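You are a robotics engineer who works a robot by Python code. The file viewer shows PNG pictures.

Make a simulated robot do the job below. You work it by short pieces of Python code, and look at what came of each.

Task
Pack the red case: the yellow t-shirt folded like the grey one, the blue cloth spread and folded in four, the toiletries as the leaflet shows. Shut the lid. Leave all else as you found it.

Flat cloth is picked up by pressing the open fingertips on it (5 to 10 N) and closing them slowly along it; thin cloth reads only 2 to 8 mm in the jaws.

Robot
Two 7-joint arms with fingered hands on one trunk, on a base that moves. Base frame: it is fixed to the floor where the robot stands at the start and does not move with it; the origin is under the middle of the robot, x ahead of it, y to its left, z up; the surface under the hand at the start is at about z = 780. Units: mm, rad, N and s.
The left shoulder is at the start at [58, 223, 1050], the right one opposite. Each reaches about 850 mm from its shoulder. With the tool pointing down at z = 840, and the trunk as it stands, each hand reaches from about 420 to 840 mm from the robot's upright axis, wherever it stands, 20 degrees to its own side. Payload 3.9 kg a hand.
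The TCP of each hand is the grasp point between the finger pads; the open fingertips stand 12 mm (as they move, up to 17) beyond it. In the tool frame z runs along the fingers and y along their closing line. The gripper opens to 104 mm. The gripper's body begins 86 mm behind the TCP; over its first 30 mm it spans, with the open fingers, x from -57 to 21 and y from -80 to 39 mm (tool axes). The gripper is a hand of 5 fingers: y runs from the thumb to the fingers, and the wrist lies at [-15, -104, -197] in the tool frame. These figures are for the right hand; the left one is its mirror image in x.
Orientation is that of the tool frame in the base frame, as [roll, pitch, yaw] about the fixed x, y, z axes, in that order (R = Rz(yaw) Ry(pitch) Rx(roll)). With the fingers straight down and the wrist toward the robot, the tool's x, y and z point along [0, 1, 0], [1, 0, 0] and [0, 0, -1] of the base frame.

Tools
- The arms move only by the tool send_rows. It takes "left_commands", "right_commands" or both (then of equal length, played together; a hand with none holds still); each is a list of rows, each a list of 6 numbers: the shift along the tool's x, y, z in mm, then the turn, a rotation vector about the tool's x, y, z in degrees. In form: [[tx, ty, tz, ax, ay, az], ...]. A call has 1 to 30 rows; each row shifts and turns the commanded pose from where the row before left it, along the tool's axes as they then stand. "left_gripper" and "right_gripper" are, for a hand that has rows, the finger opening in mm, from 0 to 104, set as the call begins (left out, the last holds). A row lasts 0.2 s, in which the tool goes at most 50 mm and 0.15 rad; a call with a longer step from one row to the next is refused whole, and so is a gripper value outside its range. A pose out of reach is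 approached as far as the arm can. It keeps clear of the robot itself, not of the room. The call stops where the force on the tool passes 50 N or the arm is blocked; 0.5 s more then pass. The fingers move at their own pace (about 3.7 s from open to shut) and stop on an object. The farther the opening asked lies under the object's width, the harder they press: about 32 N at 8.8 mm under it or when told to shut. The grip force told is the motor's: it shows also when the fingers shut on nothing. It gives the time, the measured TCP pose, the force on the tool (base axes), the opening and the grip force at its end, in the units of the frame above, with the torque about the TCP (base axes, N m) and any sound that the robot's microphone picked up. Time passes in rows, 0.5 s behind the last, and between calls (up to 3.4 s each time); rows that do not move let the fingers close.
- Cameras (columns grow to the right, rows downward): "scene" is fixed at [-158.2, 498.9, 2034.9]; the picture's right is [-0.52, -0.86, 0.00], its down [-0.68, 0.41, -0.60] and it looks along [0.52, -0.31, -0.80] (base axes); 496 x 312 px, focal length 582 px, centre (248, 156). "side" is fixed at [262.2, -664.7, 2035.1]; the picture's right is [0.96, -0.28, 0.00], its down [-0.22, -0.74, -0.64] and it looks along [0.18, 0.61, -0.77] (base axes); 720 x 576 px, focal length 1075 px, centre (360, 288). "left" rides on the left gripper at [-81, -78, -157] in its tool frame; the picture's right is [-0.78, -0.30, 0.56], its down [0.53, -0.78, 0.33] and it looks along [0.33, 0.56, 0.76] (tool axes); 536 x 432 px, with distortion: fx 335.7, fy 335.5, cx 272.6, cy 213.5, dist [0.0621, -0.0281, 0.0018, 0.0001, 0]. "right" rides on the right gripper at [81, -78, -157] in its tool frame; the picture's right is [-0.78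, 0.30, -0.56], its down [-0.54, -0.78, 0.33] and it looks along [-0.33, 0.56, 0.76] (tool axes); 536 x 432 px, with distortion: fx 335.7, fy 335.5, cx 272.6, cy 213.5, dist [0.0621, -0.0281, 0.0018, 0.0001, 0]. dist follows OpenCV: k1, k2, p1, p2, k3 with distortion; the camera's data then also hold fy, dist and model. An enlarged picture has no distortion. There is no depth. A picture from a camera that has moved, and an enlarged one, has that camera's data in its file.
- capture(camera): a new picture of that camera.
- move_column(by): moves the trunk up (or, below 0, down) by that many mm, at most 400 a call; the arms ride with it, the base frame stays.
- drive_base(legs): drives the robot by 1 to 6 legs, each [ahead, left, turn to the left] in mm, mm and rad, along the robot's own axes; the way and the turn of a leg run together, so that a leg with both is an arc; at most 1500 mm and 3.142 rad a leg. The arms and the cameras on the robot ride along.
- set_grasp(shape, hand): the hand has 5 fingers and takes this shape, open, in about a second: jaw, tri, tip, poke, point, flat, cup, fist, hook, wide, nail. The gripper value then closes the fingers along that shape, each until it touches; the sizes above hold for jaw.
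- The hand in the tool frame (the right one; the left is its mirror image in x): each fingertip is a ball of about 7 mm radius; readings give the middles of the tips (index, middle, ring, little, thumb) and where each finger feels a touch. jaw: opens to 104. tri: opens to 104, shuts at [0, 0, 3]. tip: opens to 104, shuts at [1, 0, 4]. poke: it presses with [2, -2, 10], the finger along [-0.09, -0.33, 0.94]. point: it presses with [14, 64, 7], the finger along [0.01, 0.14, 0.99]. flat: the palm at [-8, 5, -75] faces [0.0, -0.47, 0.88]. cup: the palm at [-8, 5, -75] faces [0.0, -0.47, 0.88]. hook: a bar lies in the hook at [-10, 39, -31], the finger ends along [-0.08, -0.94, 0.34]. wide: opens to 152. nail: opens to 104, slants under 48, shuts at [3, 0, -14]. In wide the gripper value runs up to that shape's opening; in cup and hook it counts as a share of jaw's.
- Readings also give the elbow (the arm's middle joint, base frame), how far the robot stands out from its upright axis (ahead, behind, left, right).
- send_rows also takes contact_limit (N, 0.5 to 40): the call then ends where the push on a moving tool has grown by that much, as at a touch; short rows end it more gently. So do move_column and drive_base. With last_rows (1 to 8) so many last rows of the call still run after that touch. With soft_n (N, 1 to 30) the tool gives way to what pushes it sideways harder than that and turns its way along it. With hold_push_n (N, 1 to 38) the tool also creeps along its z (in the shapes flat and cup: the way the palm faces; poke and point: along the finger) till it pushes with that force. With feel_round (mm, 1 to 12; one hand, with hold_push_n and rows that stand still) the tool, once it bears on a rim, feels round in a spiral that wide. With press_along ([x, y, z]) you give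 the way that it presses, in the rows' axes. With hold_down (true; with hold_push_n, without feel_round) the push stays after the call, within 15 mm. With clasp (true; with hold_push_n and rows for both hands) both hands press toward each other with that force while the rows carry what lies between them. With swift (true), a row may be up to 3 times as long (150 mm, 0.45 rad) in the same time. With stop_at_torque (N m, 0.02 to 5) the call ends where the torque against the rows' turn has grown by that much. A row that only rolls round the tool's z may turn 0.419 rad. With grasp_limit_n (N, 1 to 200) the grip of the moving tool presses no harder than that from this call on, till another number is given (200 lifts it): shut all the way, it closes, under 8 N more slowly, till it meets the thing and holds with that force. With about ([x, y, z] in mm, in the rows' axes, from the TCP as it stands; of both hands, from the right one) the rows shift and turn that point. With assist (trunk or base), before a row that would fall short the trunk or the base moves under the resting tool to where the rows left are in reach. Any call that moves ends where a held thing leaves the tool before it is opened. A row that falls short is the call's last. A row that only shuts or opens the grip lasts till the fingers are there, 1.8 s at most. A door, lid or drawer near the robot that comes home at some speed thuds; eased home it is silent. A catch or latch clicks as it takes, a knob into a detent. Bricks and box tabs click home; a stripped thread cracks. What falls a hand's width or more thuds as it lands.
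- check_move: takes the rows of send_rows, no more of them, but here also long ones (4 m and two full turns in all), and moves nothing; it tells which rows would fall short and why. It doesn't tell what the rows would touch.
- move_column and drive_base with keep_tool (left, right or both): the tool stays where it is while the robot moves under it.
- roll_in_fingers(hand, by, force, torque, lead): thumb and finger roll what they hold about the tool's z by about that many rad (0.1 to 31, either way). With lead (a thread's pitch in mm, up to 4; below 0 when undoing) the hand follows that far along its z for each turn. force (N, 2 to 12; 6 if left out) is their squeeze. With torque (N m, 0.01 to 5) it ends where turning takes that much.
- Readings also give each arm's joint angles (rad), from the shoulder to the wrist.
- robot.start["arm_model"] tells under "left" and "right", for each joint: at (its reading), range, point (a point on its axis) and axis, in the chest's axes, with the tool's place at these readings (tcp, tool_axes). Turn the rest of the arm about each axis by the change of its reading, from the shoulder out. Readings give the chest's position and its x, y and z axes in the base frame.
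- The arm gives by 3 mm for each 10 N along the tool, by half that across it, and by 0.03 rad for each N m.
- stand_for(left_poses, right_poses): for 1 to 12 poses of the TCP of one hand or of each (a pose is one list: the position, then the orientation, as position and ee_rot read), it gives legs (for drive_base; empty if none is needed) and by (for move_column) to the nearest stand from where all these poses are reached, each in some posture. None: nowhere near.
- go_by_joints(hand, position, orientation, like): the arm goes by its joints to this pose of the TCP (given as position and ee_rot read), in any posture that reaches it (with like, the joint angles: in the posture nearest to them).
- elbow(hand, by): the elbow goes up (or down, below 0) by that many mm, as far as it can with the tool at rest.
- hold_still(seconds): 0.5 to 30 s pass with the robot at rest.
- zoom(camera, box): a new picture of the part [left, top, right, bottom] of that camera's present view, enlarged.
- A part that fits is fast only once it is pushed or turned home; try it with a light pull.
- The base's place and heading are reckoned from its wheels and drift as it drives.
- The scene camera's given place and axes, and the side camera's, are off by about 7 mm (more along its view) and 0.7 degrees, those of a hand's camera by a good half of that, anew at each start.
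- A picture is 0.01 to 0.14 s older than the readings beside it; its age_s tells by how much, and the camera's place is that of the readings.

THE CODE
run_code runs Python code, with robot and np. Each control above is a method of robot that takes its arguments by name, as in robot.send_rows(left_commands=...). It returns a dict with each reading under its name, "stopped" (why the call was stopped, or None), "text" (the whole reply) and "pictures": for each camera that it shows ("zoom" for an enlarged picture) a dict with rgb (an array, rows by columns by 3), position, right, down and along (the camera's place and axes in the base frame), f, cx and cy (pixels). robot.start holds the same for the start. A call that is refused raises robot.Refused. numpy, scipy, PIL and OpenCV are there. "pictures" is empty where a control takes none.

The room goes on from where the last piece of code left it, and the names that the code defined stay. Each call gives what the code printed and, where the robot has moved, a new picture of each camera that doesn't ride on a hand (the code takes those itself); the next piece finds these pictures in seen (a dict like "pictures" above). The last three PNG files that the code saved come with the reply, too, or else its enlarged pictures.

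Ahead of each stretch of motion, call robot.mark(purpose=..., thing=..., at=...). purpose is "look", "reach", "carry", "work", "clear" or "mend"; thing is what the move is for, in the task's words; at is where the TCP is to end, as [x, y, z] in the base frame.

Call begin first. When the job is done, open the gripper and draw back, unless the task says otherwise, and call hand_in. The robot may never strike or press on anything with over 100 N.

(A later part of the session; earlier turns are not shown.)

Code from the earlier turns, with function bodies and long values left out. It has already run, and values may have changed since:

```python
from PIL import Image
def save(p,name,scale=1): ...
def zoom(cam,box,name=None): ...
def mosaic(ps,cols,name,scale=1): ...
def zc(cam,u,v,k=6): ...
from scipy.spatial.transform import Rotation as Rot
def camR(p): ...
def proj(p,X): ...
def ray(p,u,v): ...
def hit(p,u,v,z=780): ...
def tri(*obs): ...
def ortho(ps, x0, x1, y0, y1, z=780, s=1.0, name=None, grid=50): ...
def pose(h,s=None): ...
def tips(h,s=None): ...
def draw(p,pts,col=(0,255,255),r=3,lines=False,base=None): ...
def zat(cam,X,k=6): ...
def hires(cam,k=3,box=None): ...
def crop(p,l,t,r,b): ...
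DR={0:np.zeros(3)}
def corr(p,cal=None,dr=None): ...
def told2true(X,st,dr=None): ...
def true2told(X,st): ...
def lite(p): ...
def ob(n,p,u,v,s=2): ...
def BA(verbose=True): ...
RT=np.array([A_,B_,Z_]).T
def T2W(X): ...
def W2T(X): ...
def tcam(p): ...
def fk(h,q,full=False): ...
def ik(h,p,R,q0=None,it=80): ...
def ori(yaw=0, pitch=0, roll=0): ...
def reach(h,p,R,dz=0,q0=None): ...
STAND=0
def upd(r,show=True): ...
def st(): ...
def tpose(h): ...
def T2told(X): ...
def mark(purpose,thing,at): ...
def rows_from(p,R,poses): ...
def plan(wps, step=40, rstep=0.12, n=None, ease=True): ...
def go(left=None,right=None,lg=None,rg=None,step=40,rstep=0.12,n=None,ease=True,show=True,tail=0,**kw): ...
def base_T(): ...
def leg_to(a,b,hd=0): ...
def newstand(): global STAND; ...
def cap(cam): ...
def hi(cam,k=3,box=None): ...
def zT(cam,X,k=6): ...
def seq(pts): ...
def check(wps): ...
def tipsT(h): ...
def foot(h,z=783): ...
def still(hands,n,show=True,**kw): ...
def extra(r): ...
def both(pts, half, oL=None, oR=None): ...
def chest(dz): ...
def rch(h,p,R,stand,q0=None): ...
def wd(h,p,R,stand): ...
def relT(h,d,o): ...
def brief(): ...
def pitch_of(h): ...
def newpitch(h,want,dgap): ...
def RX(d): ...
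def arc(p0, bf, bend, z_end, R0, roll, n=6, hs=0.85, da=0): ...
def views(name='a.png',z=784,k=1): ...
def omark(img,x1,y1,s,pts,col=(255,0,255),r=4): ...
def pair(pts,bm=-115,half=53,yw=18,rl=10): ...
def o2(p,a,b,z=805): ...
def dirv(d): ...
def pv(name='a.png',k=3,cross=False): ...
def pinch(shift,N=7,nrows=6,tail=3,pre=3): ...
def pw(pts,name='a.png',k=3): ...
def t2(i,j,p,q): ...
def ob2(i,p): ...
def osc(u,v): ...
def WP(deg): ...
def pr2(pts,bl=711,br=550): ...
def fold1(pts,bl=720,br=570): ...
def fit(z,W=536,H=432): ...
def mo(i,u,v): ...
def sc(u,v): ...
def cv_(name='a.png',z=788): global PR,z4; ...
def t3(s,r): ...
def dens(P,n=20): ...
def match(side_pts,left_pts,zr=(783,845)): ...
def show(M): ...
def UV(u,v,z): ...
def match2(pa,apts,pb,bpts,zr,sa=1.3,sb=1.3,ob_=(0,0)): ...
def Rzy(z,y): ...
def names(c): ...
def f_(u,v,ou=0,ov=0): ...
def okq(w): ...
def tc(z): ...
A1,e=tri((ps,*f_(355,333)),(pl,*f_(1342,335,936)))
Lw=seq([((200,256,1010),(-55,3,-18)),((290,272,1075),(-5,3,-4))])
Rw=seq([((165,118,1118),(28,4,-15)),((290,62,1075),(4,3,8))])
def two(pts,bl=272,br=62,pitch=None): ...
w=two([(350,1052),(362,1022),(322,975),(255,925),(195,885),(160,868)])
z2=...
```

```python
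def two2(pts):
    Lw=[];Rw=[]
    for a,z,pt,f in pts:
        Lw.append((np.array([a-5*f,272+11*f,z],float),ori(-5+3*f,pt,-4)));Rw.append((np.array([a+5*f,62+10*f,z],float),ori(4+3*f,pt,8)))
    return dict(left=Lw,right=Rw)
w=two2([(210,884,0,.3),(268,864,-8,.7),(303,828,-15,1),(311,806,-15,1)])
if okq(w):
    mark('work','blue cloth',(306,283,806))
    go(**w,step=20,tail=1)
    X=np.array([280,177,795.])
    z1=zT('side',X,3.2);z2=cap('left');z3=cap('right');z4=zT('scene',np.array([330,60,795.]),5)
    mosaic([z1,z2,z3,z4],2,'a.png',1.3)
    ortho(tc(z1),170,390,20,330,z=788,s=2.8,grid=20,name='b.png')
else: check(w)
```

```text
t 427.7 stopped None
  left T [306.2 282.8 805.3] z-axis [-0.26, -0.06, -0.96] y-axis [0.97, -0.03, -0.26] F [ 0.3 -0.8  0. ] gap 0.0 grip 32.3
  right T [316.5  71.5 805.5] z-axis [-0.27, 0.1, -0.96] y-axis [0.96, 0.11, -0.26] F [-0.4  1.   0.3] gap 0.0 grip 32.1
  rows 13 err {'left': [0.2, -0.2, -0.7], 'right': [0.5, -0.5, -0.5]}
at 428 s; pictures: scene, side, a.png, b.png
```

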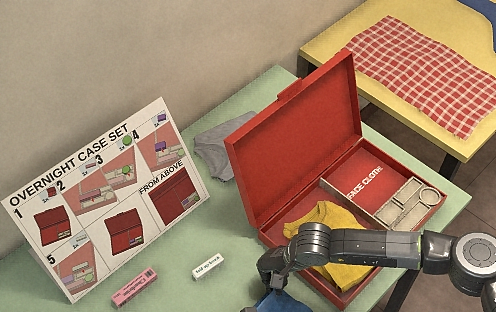

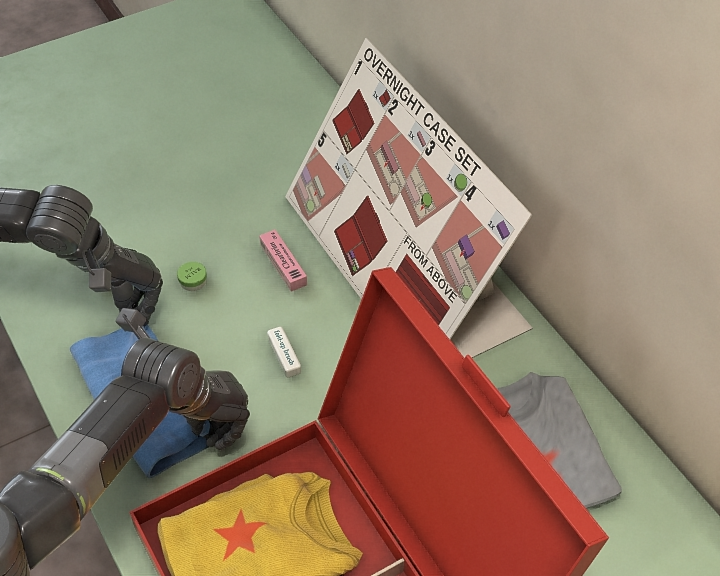

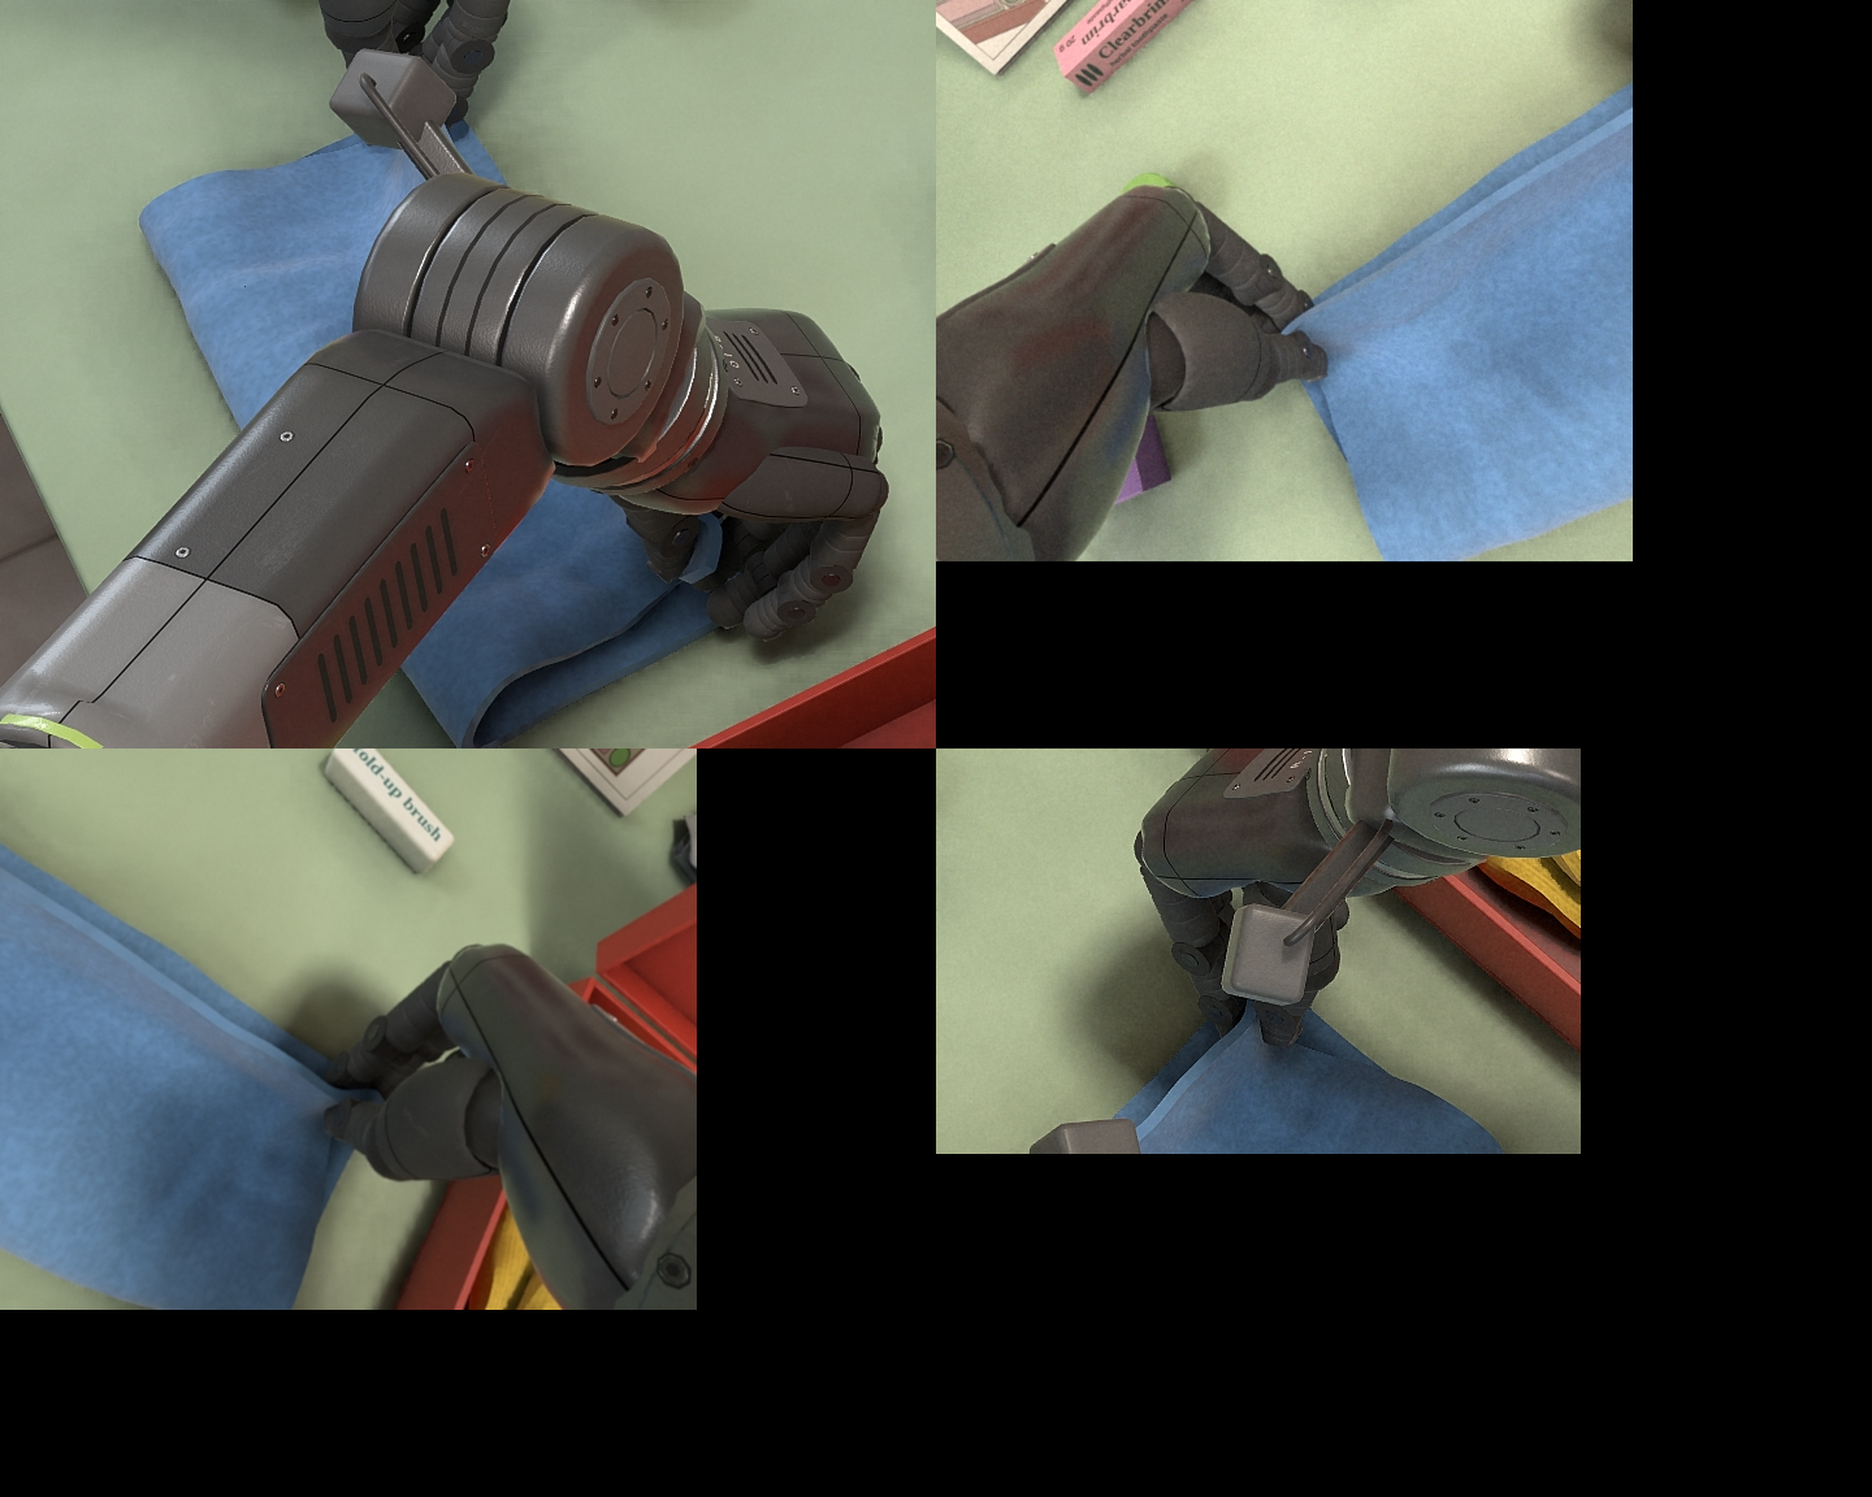

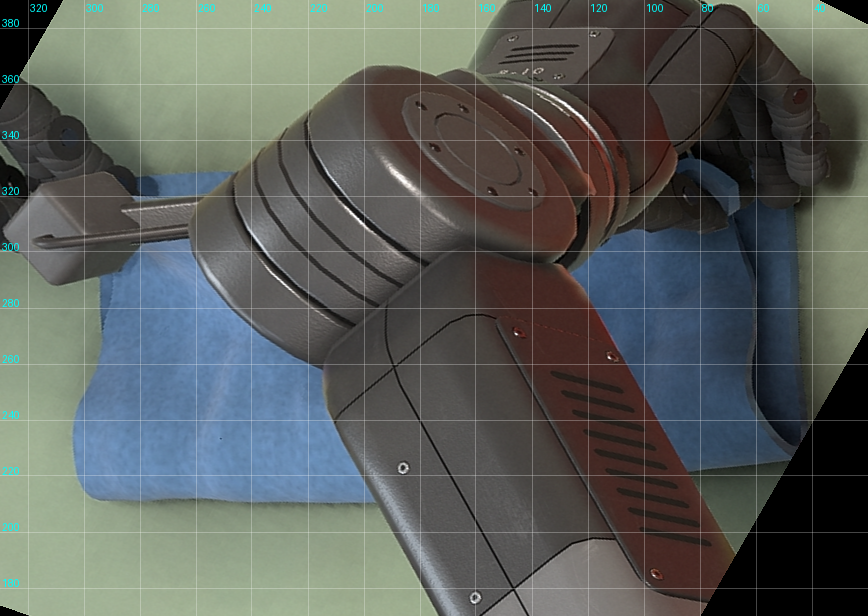

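```python
mark('clear','blue cloth',(280,180,880))
go(left=[relT('left',(3,0,2),(-2,-15,-4))],right=[relT('right',(3,0,2),(7,-15,8))],lg=22,rg=22,n=4,ease=False,show=False)
Lw=seq([((312,284,850),(-8,-10,-3)),((298,245,885),(-45,-2,0)),((278,185,865),(-87,3,0))])
Rw=seq([((322,68,850),(5,-10,6)),((270,-10,920),(2,0,3)),((160,-130,965),(0,5,0))])
if okq({'left':Lw,'right':Rw}):
    go(left=Lw,right=Rw,lg=46,step=35)
    X=np.array([280,177,795.])
    z1=zT('side',X,3.2);z2=cap('left')
    mosaic([z1,z2],2,'a.png',1.3)
    ortho(tc(z1),170,390,20,330,z=788,s=2.8,grid=20,name='b.png')
else: check({'left':Lw,'right':Rw})
```

```text
t 432.4 stopped None
  left T [277.4 185.3 865.9] z-axis [0.0, -0.06, -1.0] y-axis [0.05, -1.0, 0.06] F [ 0.2 -0.1  0.1] gap 44.5 grip 0.0
  right T [ 160.7 -130.5  966.2] z-axis [0.09, -0.0, -1.0] y-axis [1.0, 0.01, 0.09] F [-0.3  0.4  0.2] gap 24.0 grip 0.0
  rows 15 err {'left': [-0.6, 0.3, 0.9], 'right': [0.7, -0.5, 1.2]}
at 432 s; pictures: scene, side, a.png, b.png
```

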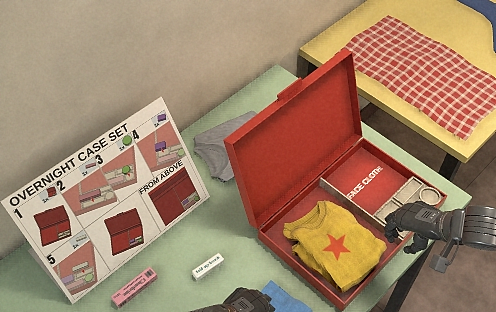

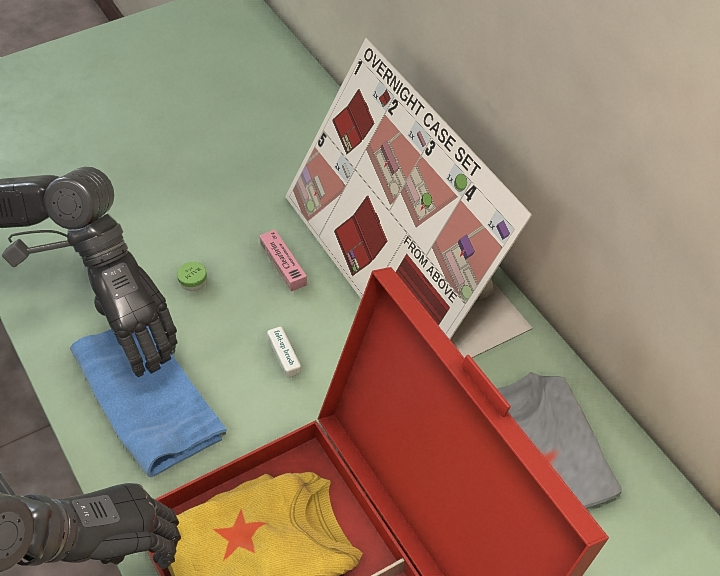

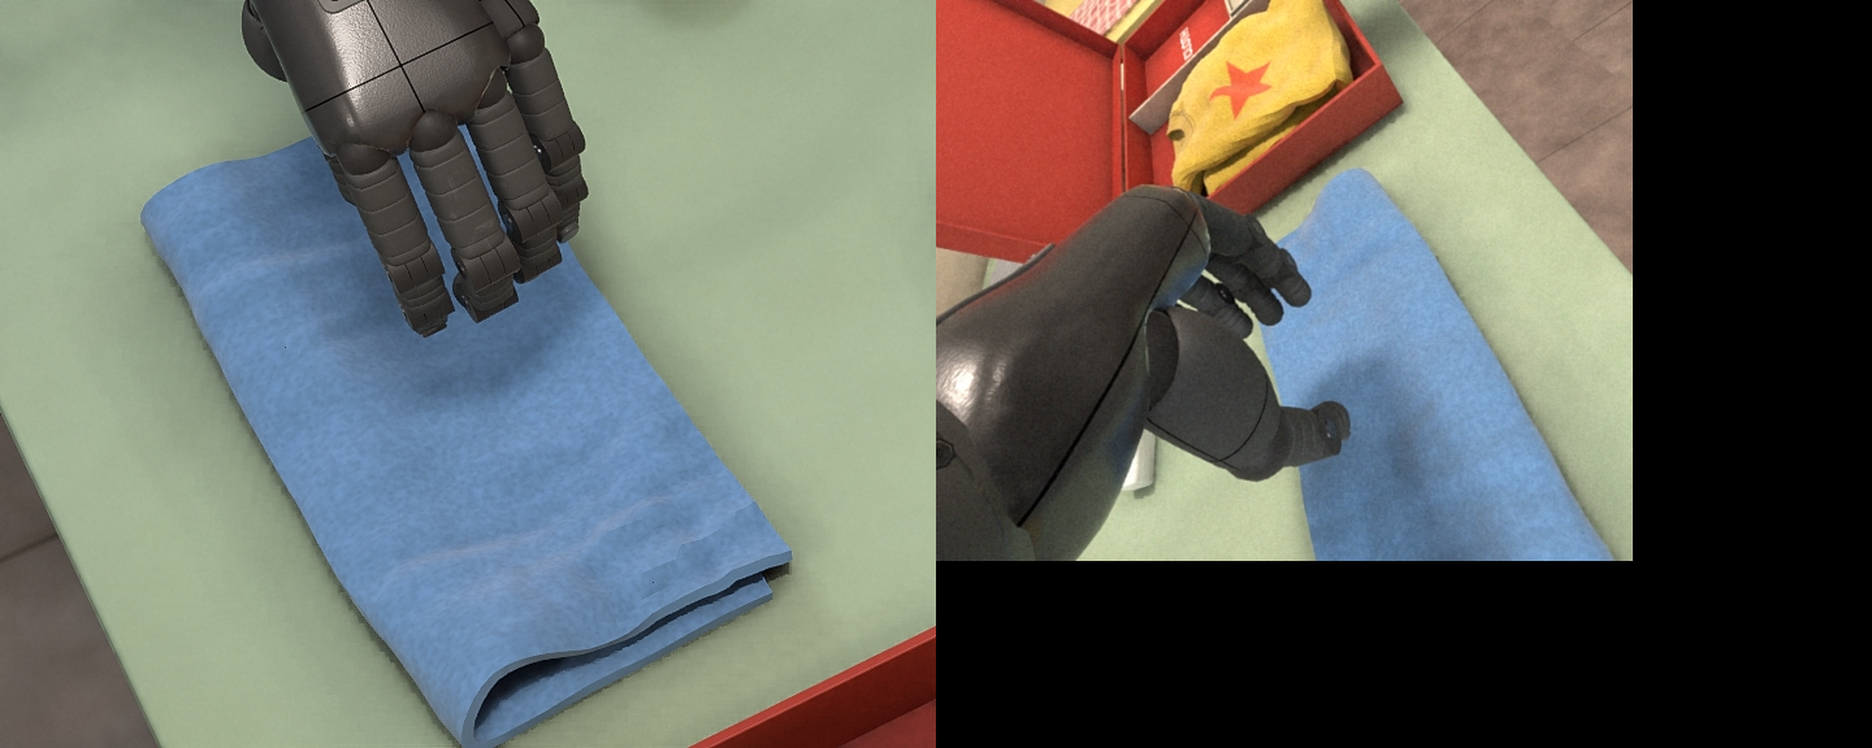

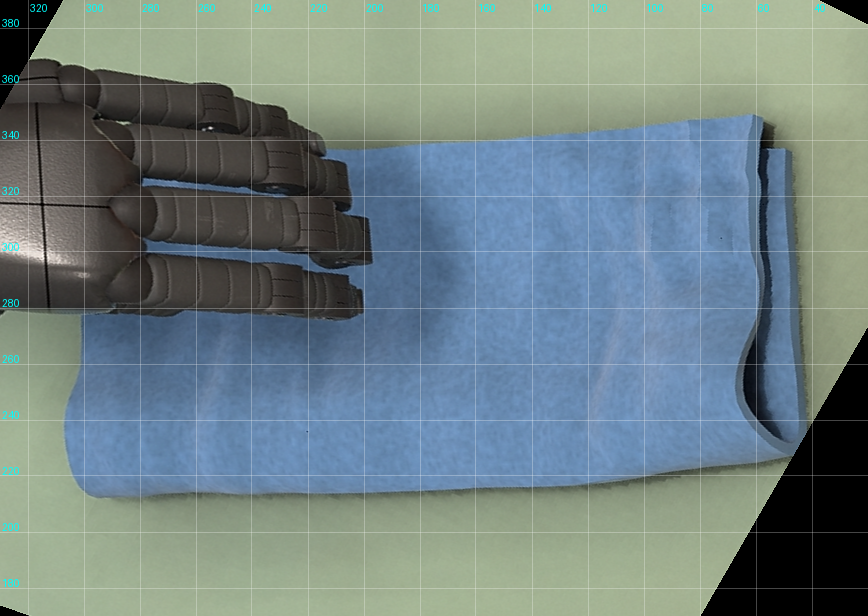

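```python
mark('reach','blue cloth',(277,177,798))
go(left=seq([((277,178,820),(-87,3,0)),((277,177,799),(-87,3,0))]),step=20)
print(tipsT('left').round())
mark('work','blue cloth',(277,177,795))
pinch({'left':[0,0,0]},N=9,nrows=7,tail=3)
X=np.array([280,177,800.])
z1=zT('side',X,3.2);z2=cap('left')
mosaic([z1,z2],2,'a.png',1.3)
ortho(tc(z1),170,390,20,330,z=788,s=2.8,grid=20,name='b.png');
```

```text
t 434.0 stopped None
  left T [277.2 177.7 799. ] z-axis [-0.0, -0.04, -1.0] y-axis [0.06, -1.0, 0.04] F [ 0.1 -0.3  1.6] gap 44.8 grip 0.0
  right T [ 160.6 -130.4  966. ] z-axis [0.09, -0.0, -1.0] y-axis [1.0, 0.01, 0.09] F [-0.1  0.3  0.2] gap 24.0 grip 0.0
  rows 6 err {'left': [0.2, 0.7, 0.0]}
[[273. 147. 796.]
 [290. 148. 796.]
 [307. 150. 800.]
 [321. 149. 812.]
 [275. 208. 794.]]
t 439.3 stopped None
  left T [277.4 175.9 798.1] z-axis [0.0, -0.05, -1.0] y-axis [0.06, -1.0, 0.05] F [ 1.1 -0.3  9.3] gap 0.0 grip 32.1
  right T [ 160.4 -130.6  966.1] z-axis [0.09, -0.0, -1.0] y-axis [1.0, 0.01, 0.09] F [-0.4  0.3  0.4] gap 24.0 grip 0.1
at 439 s; pictures: scene, side, a.png, b.png
```

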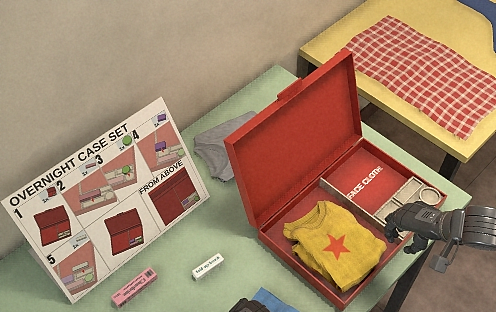

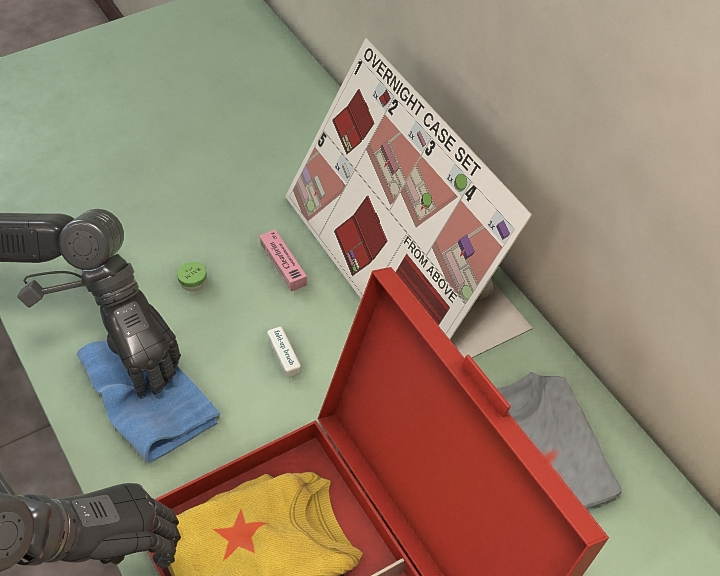

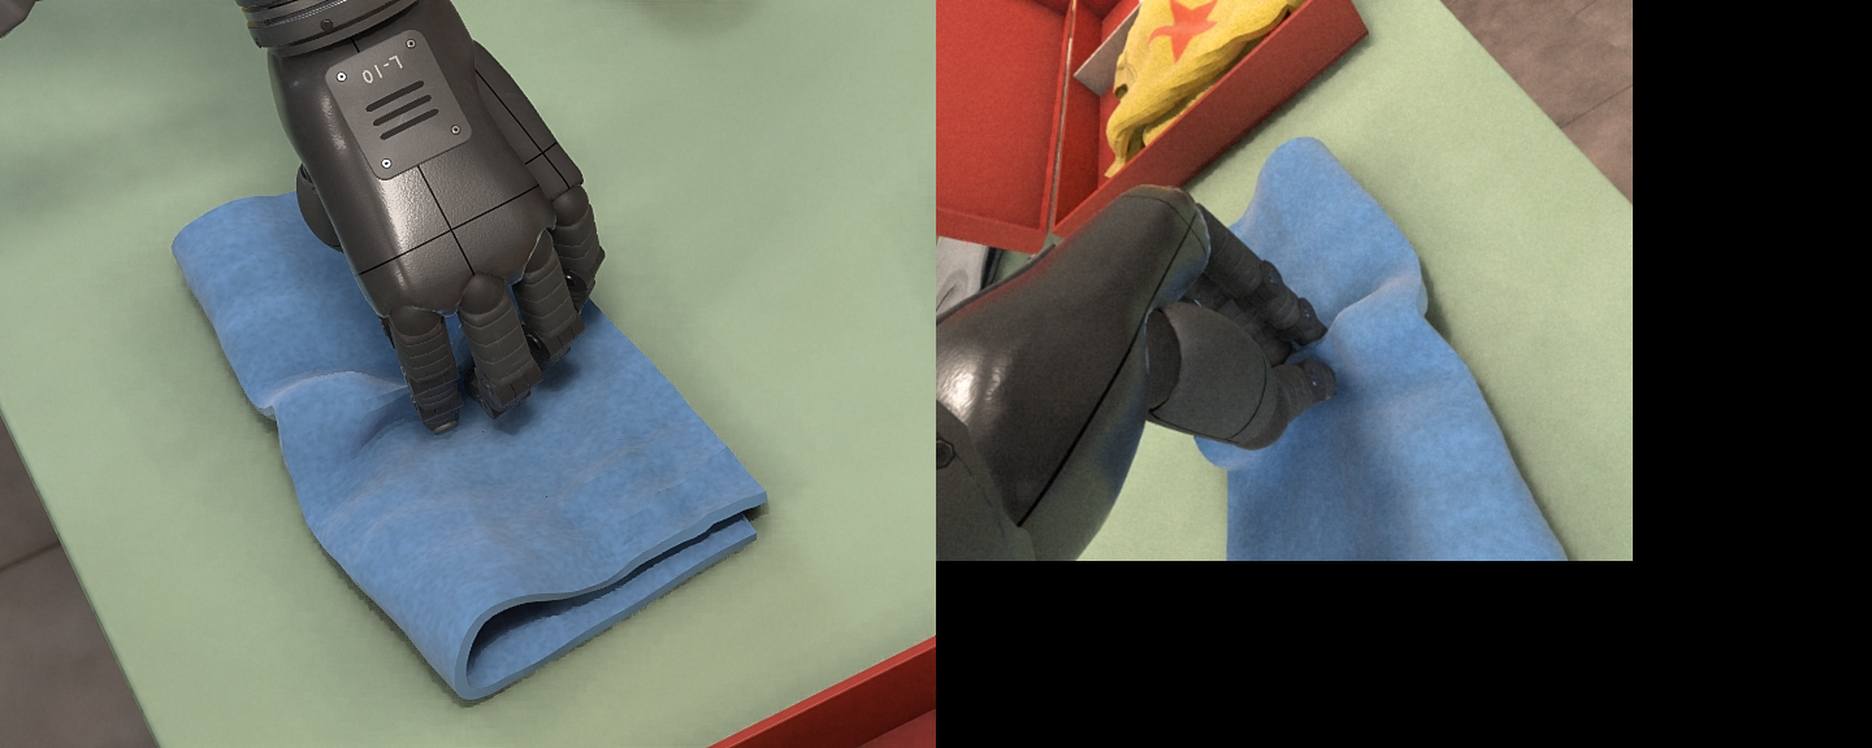

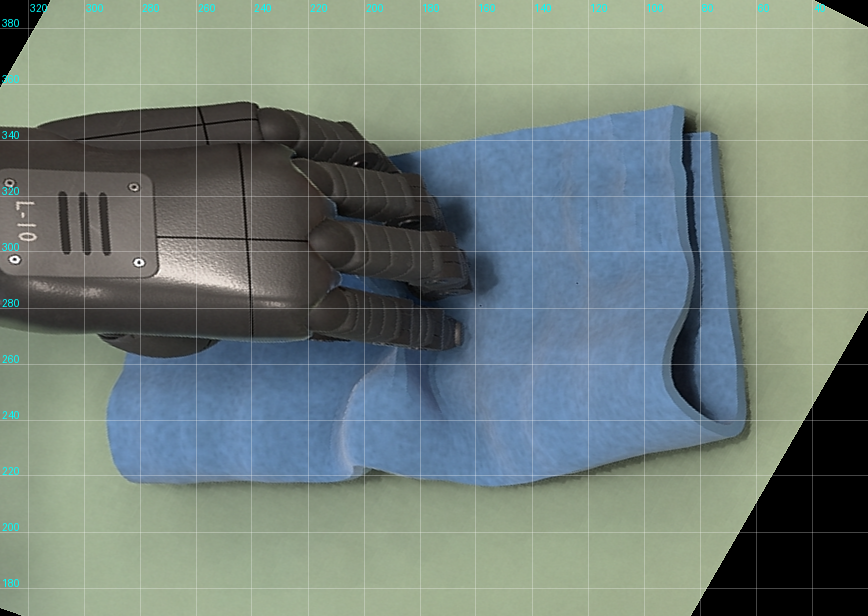

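```python
mark('carry','blue cloth',(277,176,960))
go(left=seq([((277,176,850),(-87,3,0)),((277,176,965),(-88,3,0))]),step=22,tail=1)
X=tpose('left')[0]+[0,0,-50]
z1=zT('side',X,4);z2=cap('left');z3=cap('right');z4=zT('scene',X,4)
mosaic([z1,z2,z3,z4],2,'a.png',1.3)
```

```text
t 442.0 stopped None
  left T [277.4 176.6 960.1] z-axis [-0.01, -0.05, -1.0] y-axis [0.03, -1.0, 0.05] F [ 0.5 -0.5 -0.3] gap 0.0 grip 32.3
  right T [ 160.8 -130.5  966. ] z-axis [0.09, -0.0, -1.0] y-axis [1.0, 0.01, 0.09] F [-0.4  0.1  0.5] gap 24.0 grip 0.0
  rows 11 err {'left': [0.4, 0.6, -4.9]}
at 443 s; pictures: scene, side, a.png
```

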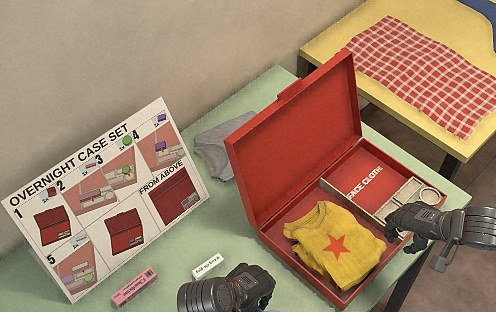

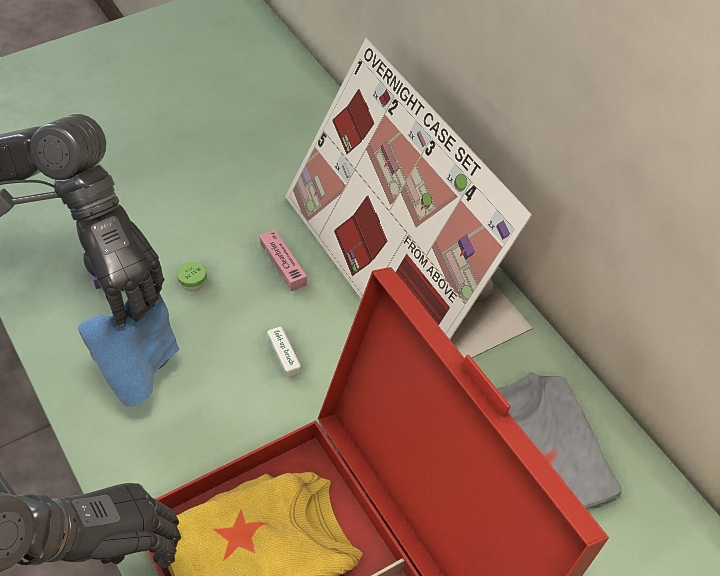

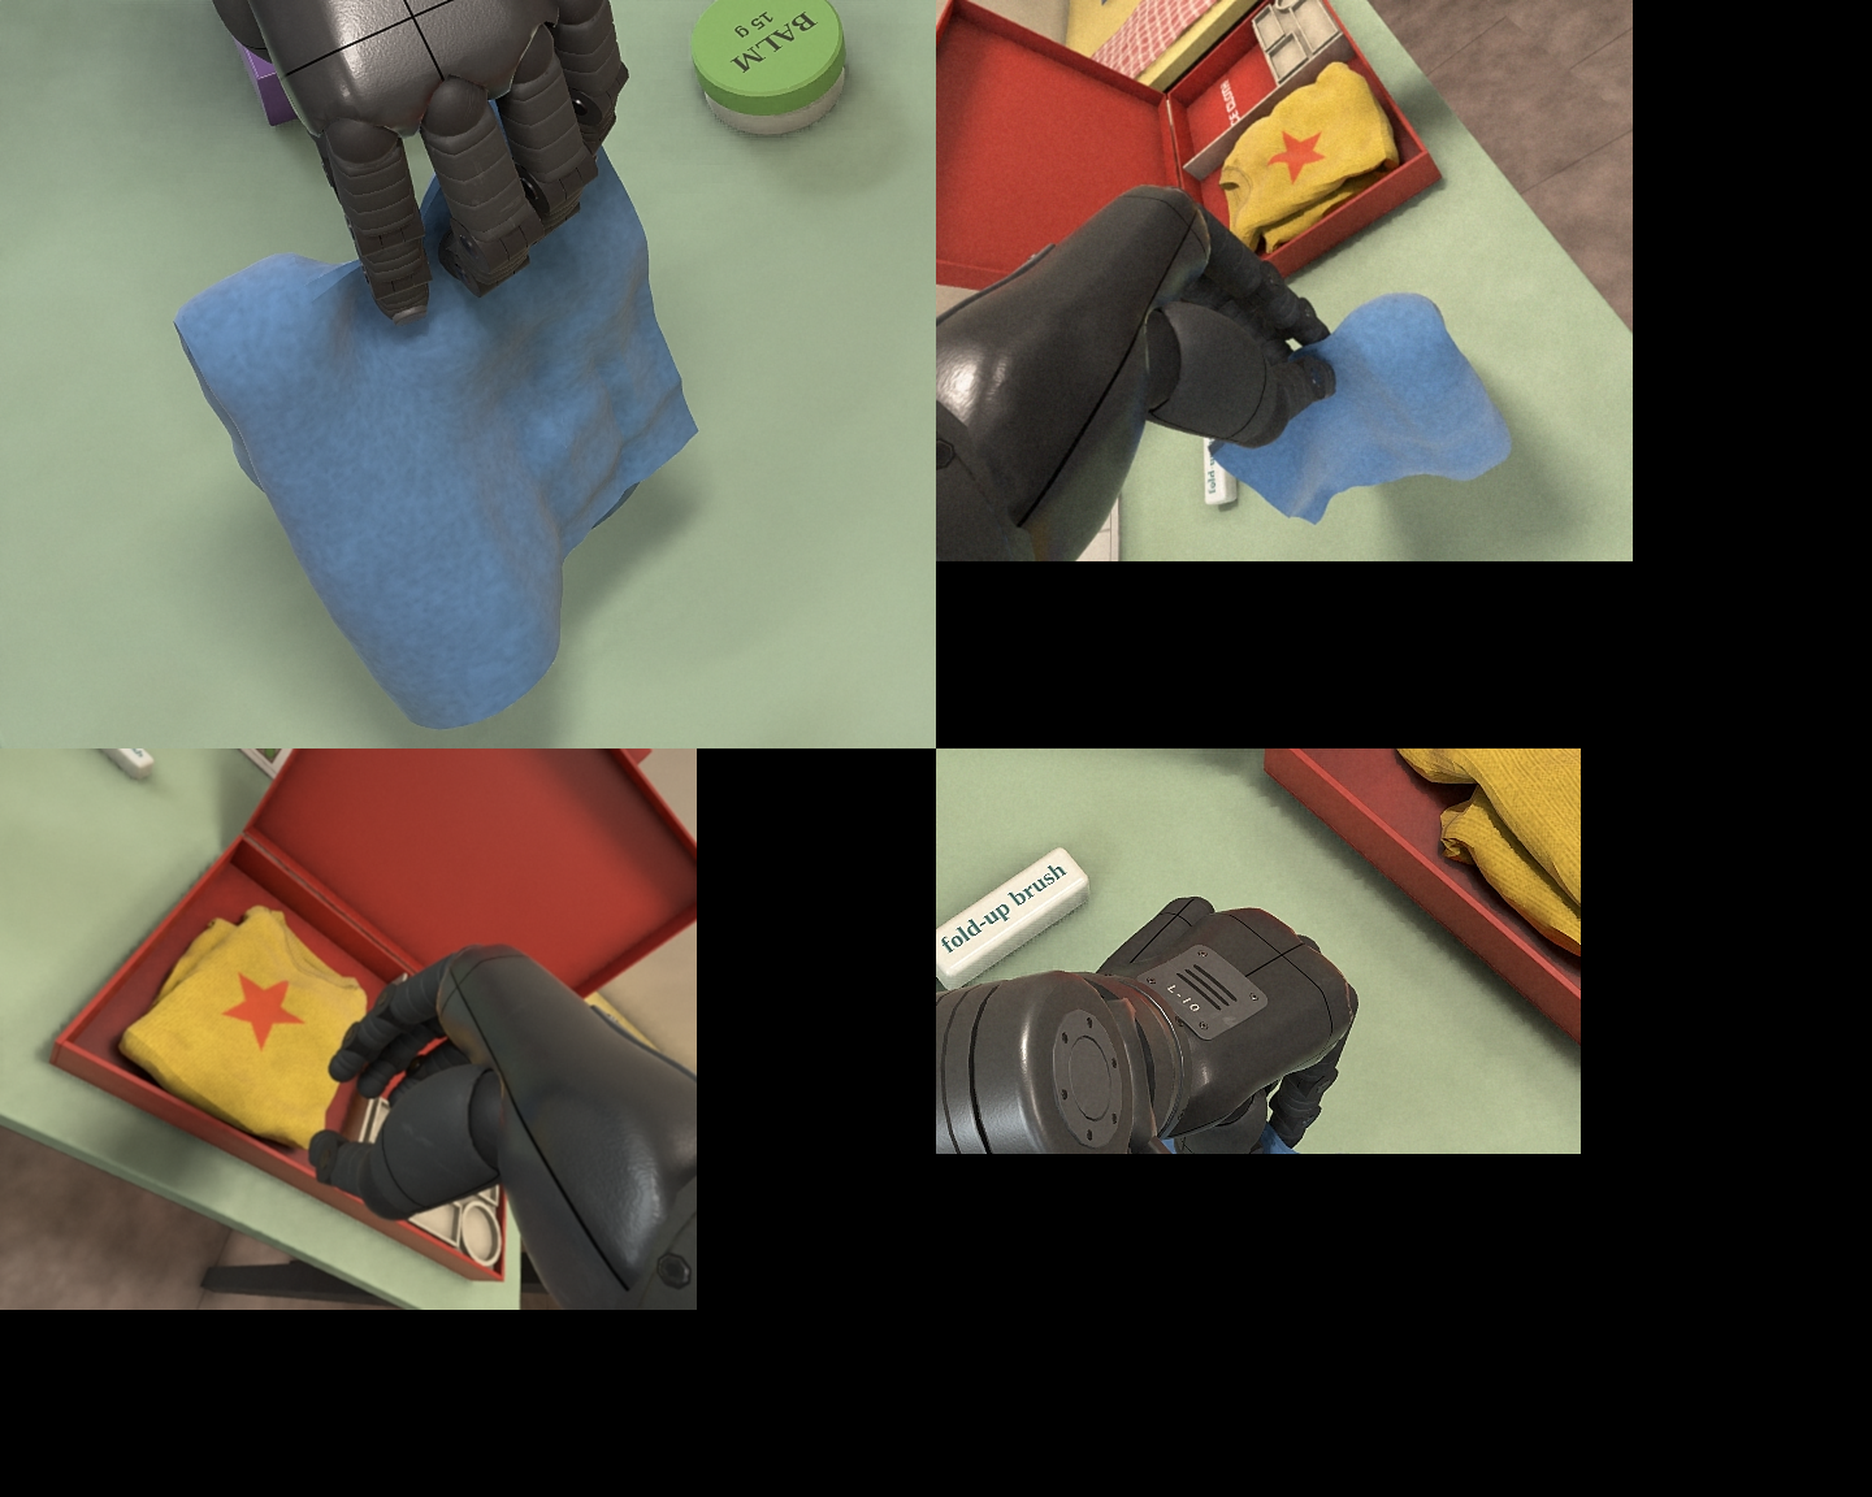

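```python
def toldpose(p,R):
    Q=Rot.from_euler('z',DR[STAND][2]).as_matrix();Rw=Q.T@RT@R
    return [float(x) for x in T2told(np.array(p,float))]+[float(x) for x in Rot.from_matrix(Rw).as_euler('xyz')]
def after(legs):
    (a,b),h=base_T()
    for f,l,w in legs:
        V=np.eye(2) if abs(w)<1e-6 else np.array([[np.sin(w),-(1-np.cos(w))],[1-np.cos(w),np.sin(w)]])/w
        d=V@[f,l];c,s=np.cos(h),np.sin(h);a+=c*d[0]-s*d[1];b+=s*d[0]+c*d[1];h+=w
    return round(a),round(b),round(np.degrees(h),1)
picks=[((553,293,800),(0,0,0)),((417,332,805),(-30,0,0)),((303,418,800),(-5,0,0)),((472,138,800),(-7,0,0))]
places=[((210,-295,825),(0,0,0)),((215,-381,830),(-30,0,0)),((257,-271,825),(0,0,0)),((263,-356,825),(0,0,0))]
cl=[((364,-450,905),(-90,20,0)),((364,-280,810),(-90,10,0))]
for name,ps_ in(('all',picks+places+cl),('toil',picks+places),('places+cloth',places+cl)):
    r=robot.stand_for(left_poses=[toldpose(p,ori(*o)) for p,o in ps_])
    print(name,r['text'][:400]);
    if r.get('legs') is not None: print(after(r['legs']),r.get('by'))
```

```text
all legs: [[300.0, -375.0, 0.0], [0.0, 0.0, -0.262]]
by: 0.0
(-19, -124, np.float64(-15.1)) 0.0
toil legs: [[225.0, -300.0, 0.0], [0.0, 0.0, -0.262]]
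by: -100.0
(-94, -49, np.float64(-15.1)) -100.0
places+cloth legs: [[225.0, -525.0, 0.0]]
by: 0.0
(-94, -274, np.float64(-0.1)) 0.0
at 444 s; pictures: scene, side
```

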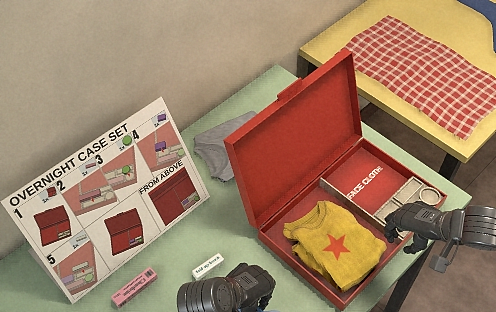

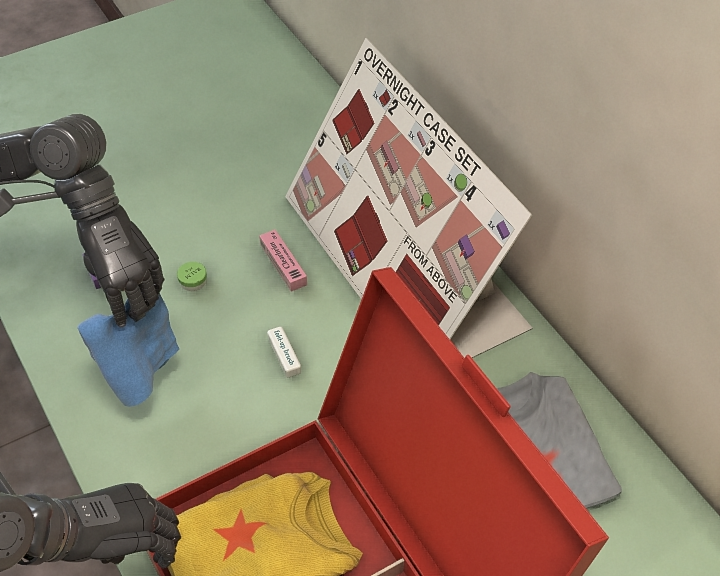

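```python
stand=(-170,-130,-20,40)
print([wd('left',p,ori(*o),stand) for p,o in picks+places+cl])
leg=leg_to(-170,-130,-20);print(leg)
mark('carry','blue cloth',(363,-404,960))
upd(robot.drive_base(legs=[leg]));newstand();print(base_T())
X=tpose('left')[0]+[0,0,-60]
z4=zT('scene',X,3);z2=cap('left');z3=cap('right')
mosaic([z4,z2,z3],2,'a.png',1.4)
```

```text
[567, 520, 466, 446, 384, 427, 386, 461, 556, 490]
[213.5177547175553, -351.41873242334486, -0.3475950283632161]
t 447.0 stopped None
  left T [ 362.5 -411.4  960. ] z-axis [-0.02, -0.04, -1.0] y-axis [-0.32, -0.95, 0.05] F [ 0.4 -0.4 -0.2] gap 0.0 grip 32.1
  right T [ 146.  -659.1  966.1] z-axis [0.08, -0.03, -1.0] y-axis [0.94, -0.34, 0.09] F [0.  0.5 0.2] gap 24.0 grip 0.0
(array([-172.3, -135.3]), np.float64(-0.35347082203564983))
at 447 s; pictures: scene, side, a.png
```

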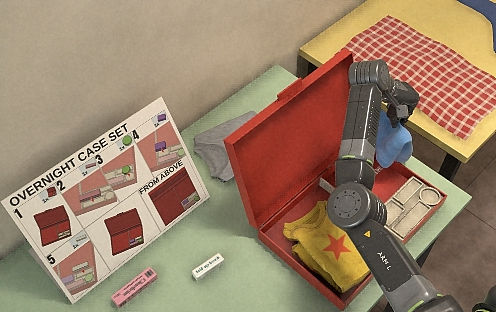

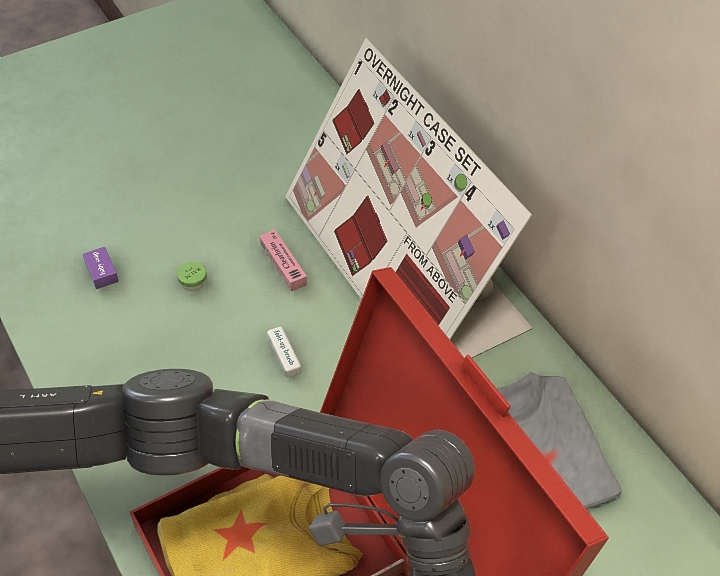

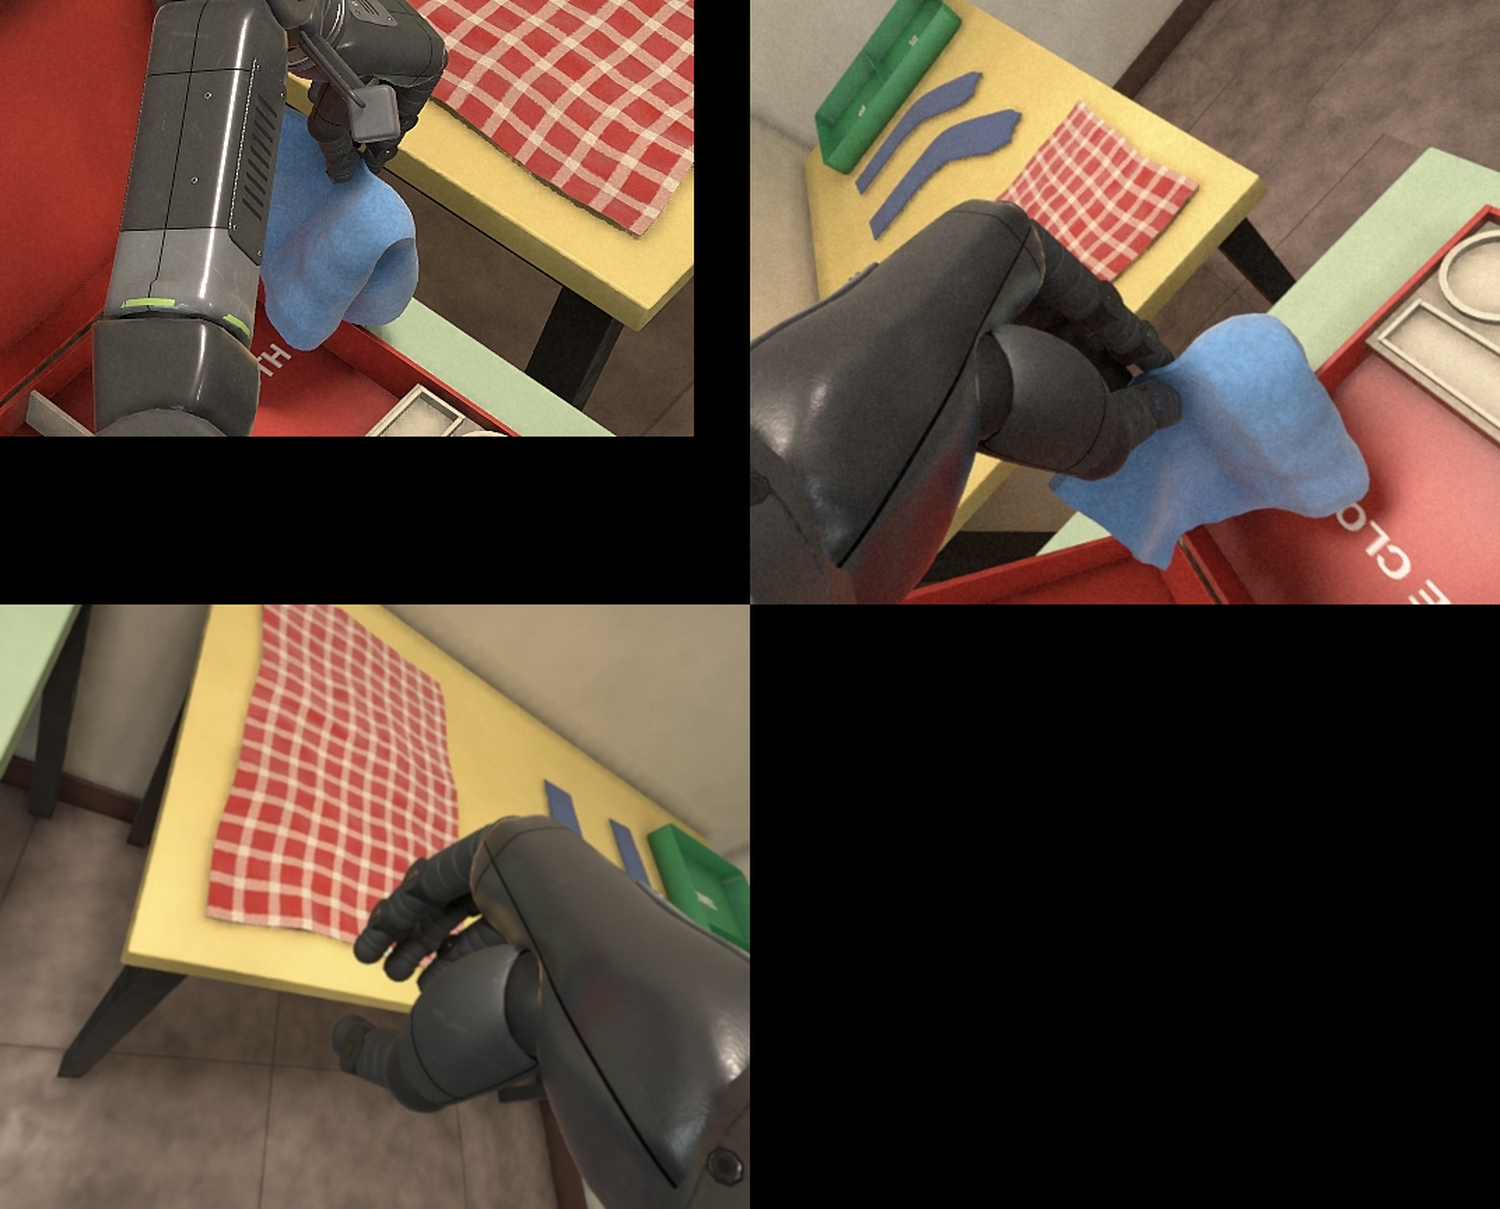

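```python
HL=hi('left',3);pl=tcam(HL)
print(HL['rgb'].shape)
pts=[[451,-412,817],[184.5,-412,818],[141,-455,780],[283,-408,817],[360.9,-390.1,783]]
im=draw(pl,pts,r=5)
Image.fromarray(im).save('a.png')
HS=hi('scene',4);pc=tcam(HS)
im=draw(pc,pts+list(tipsT('left')),r=4);print(im.shape)
Image.fromarray(im[150:1100,1150:1984]).resize((1251,1425),Image.LANCZOS).save('b.png')
```

```text
(1296, 1608, 3)
(1248, 1984, 3)
at 448 s; pictures: a.png, b.png
```

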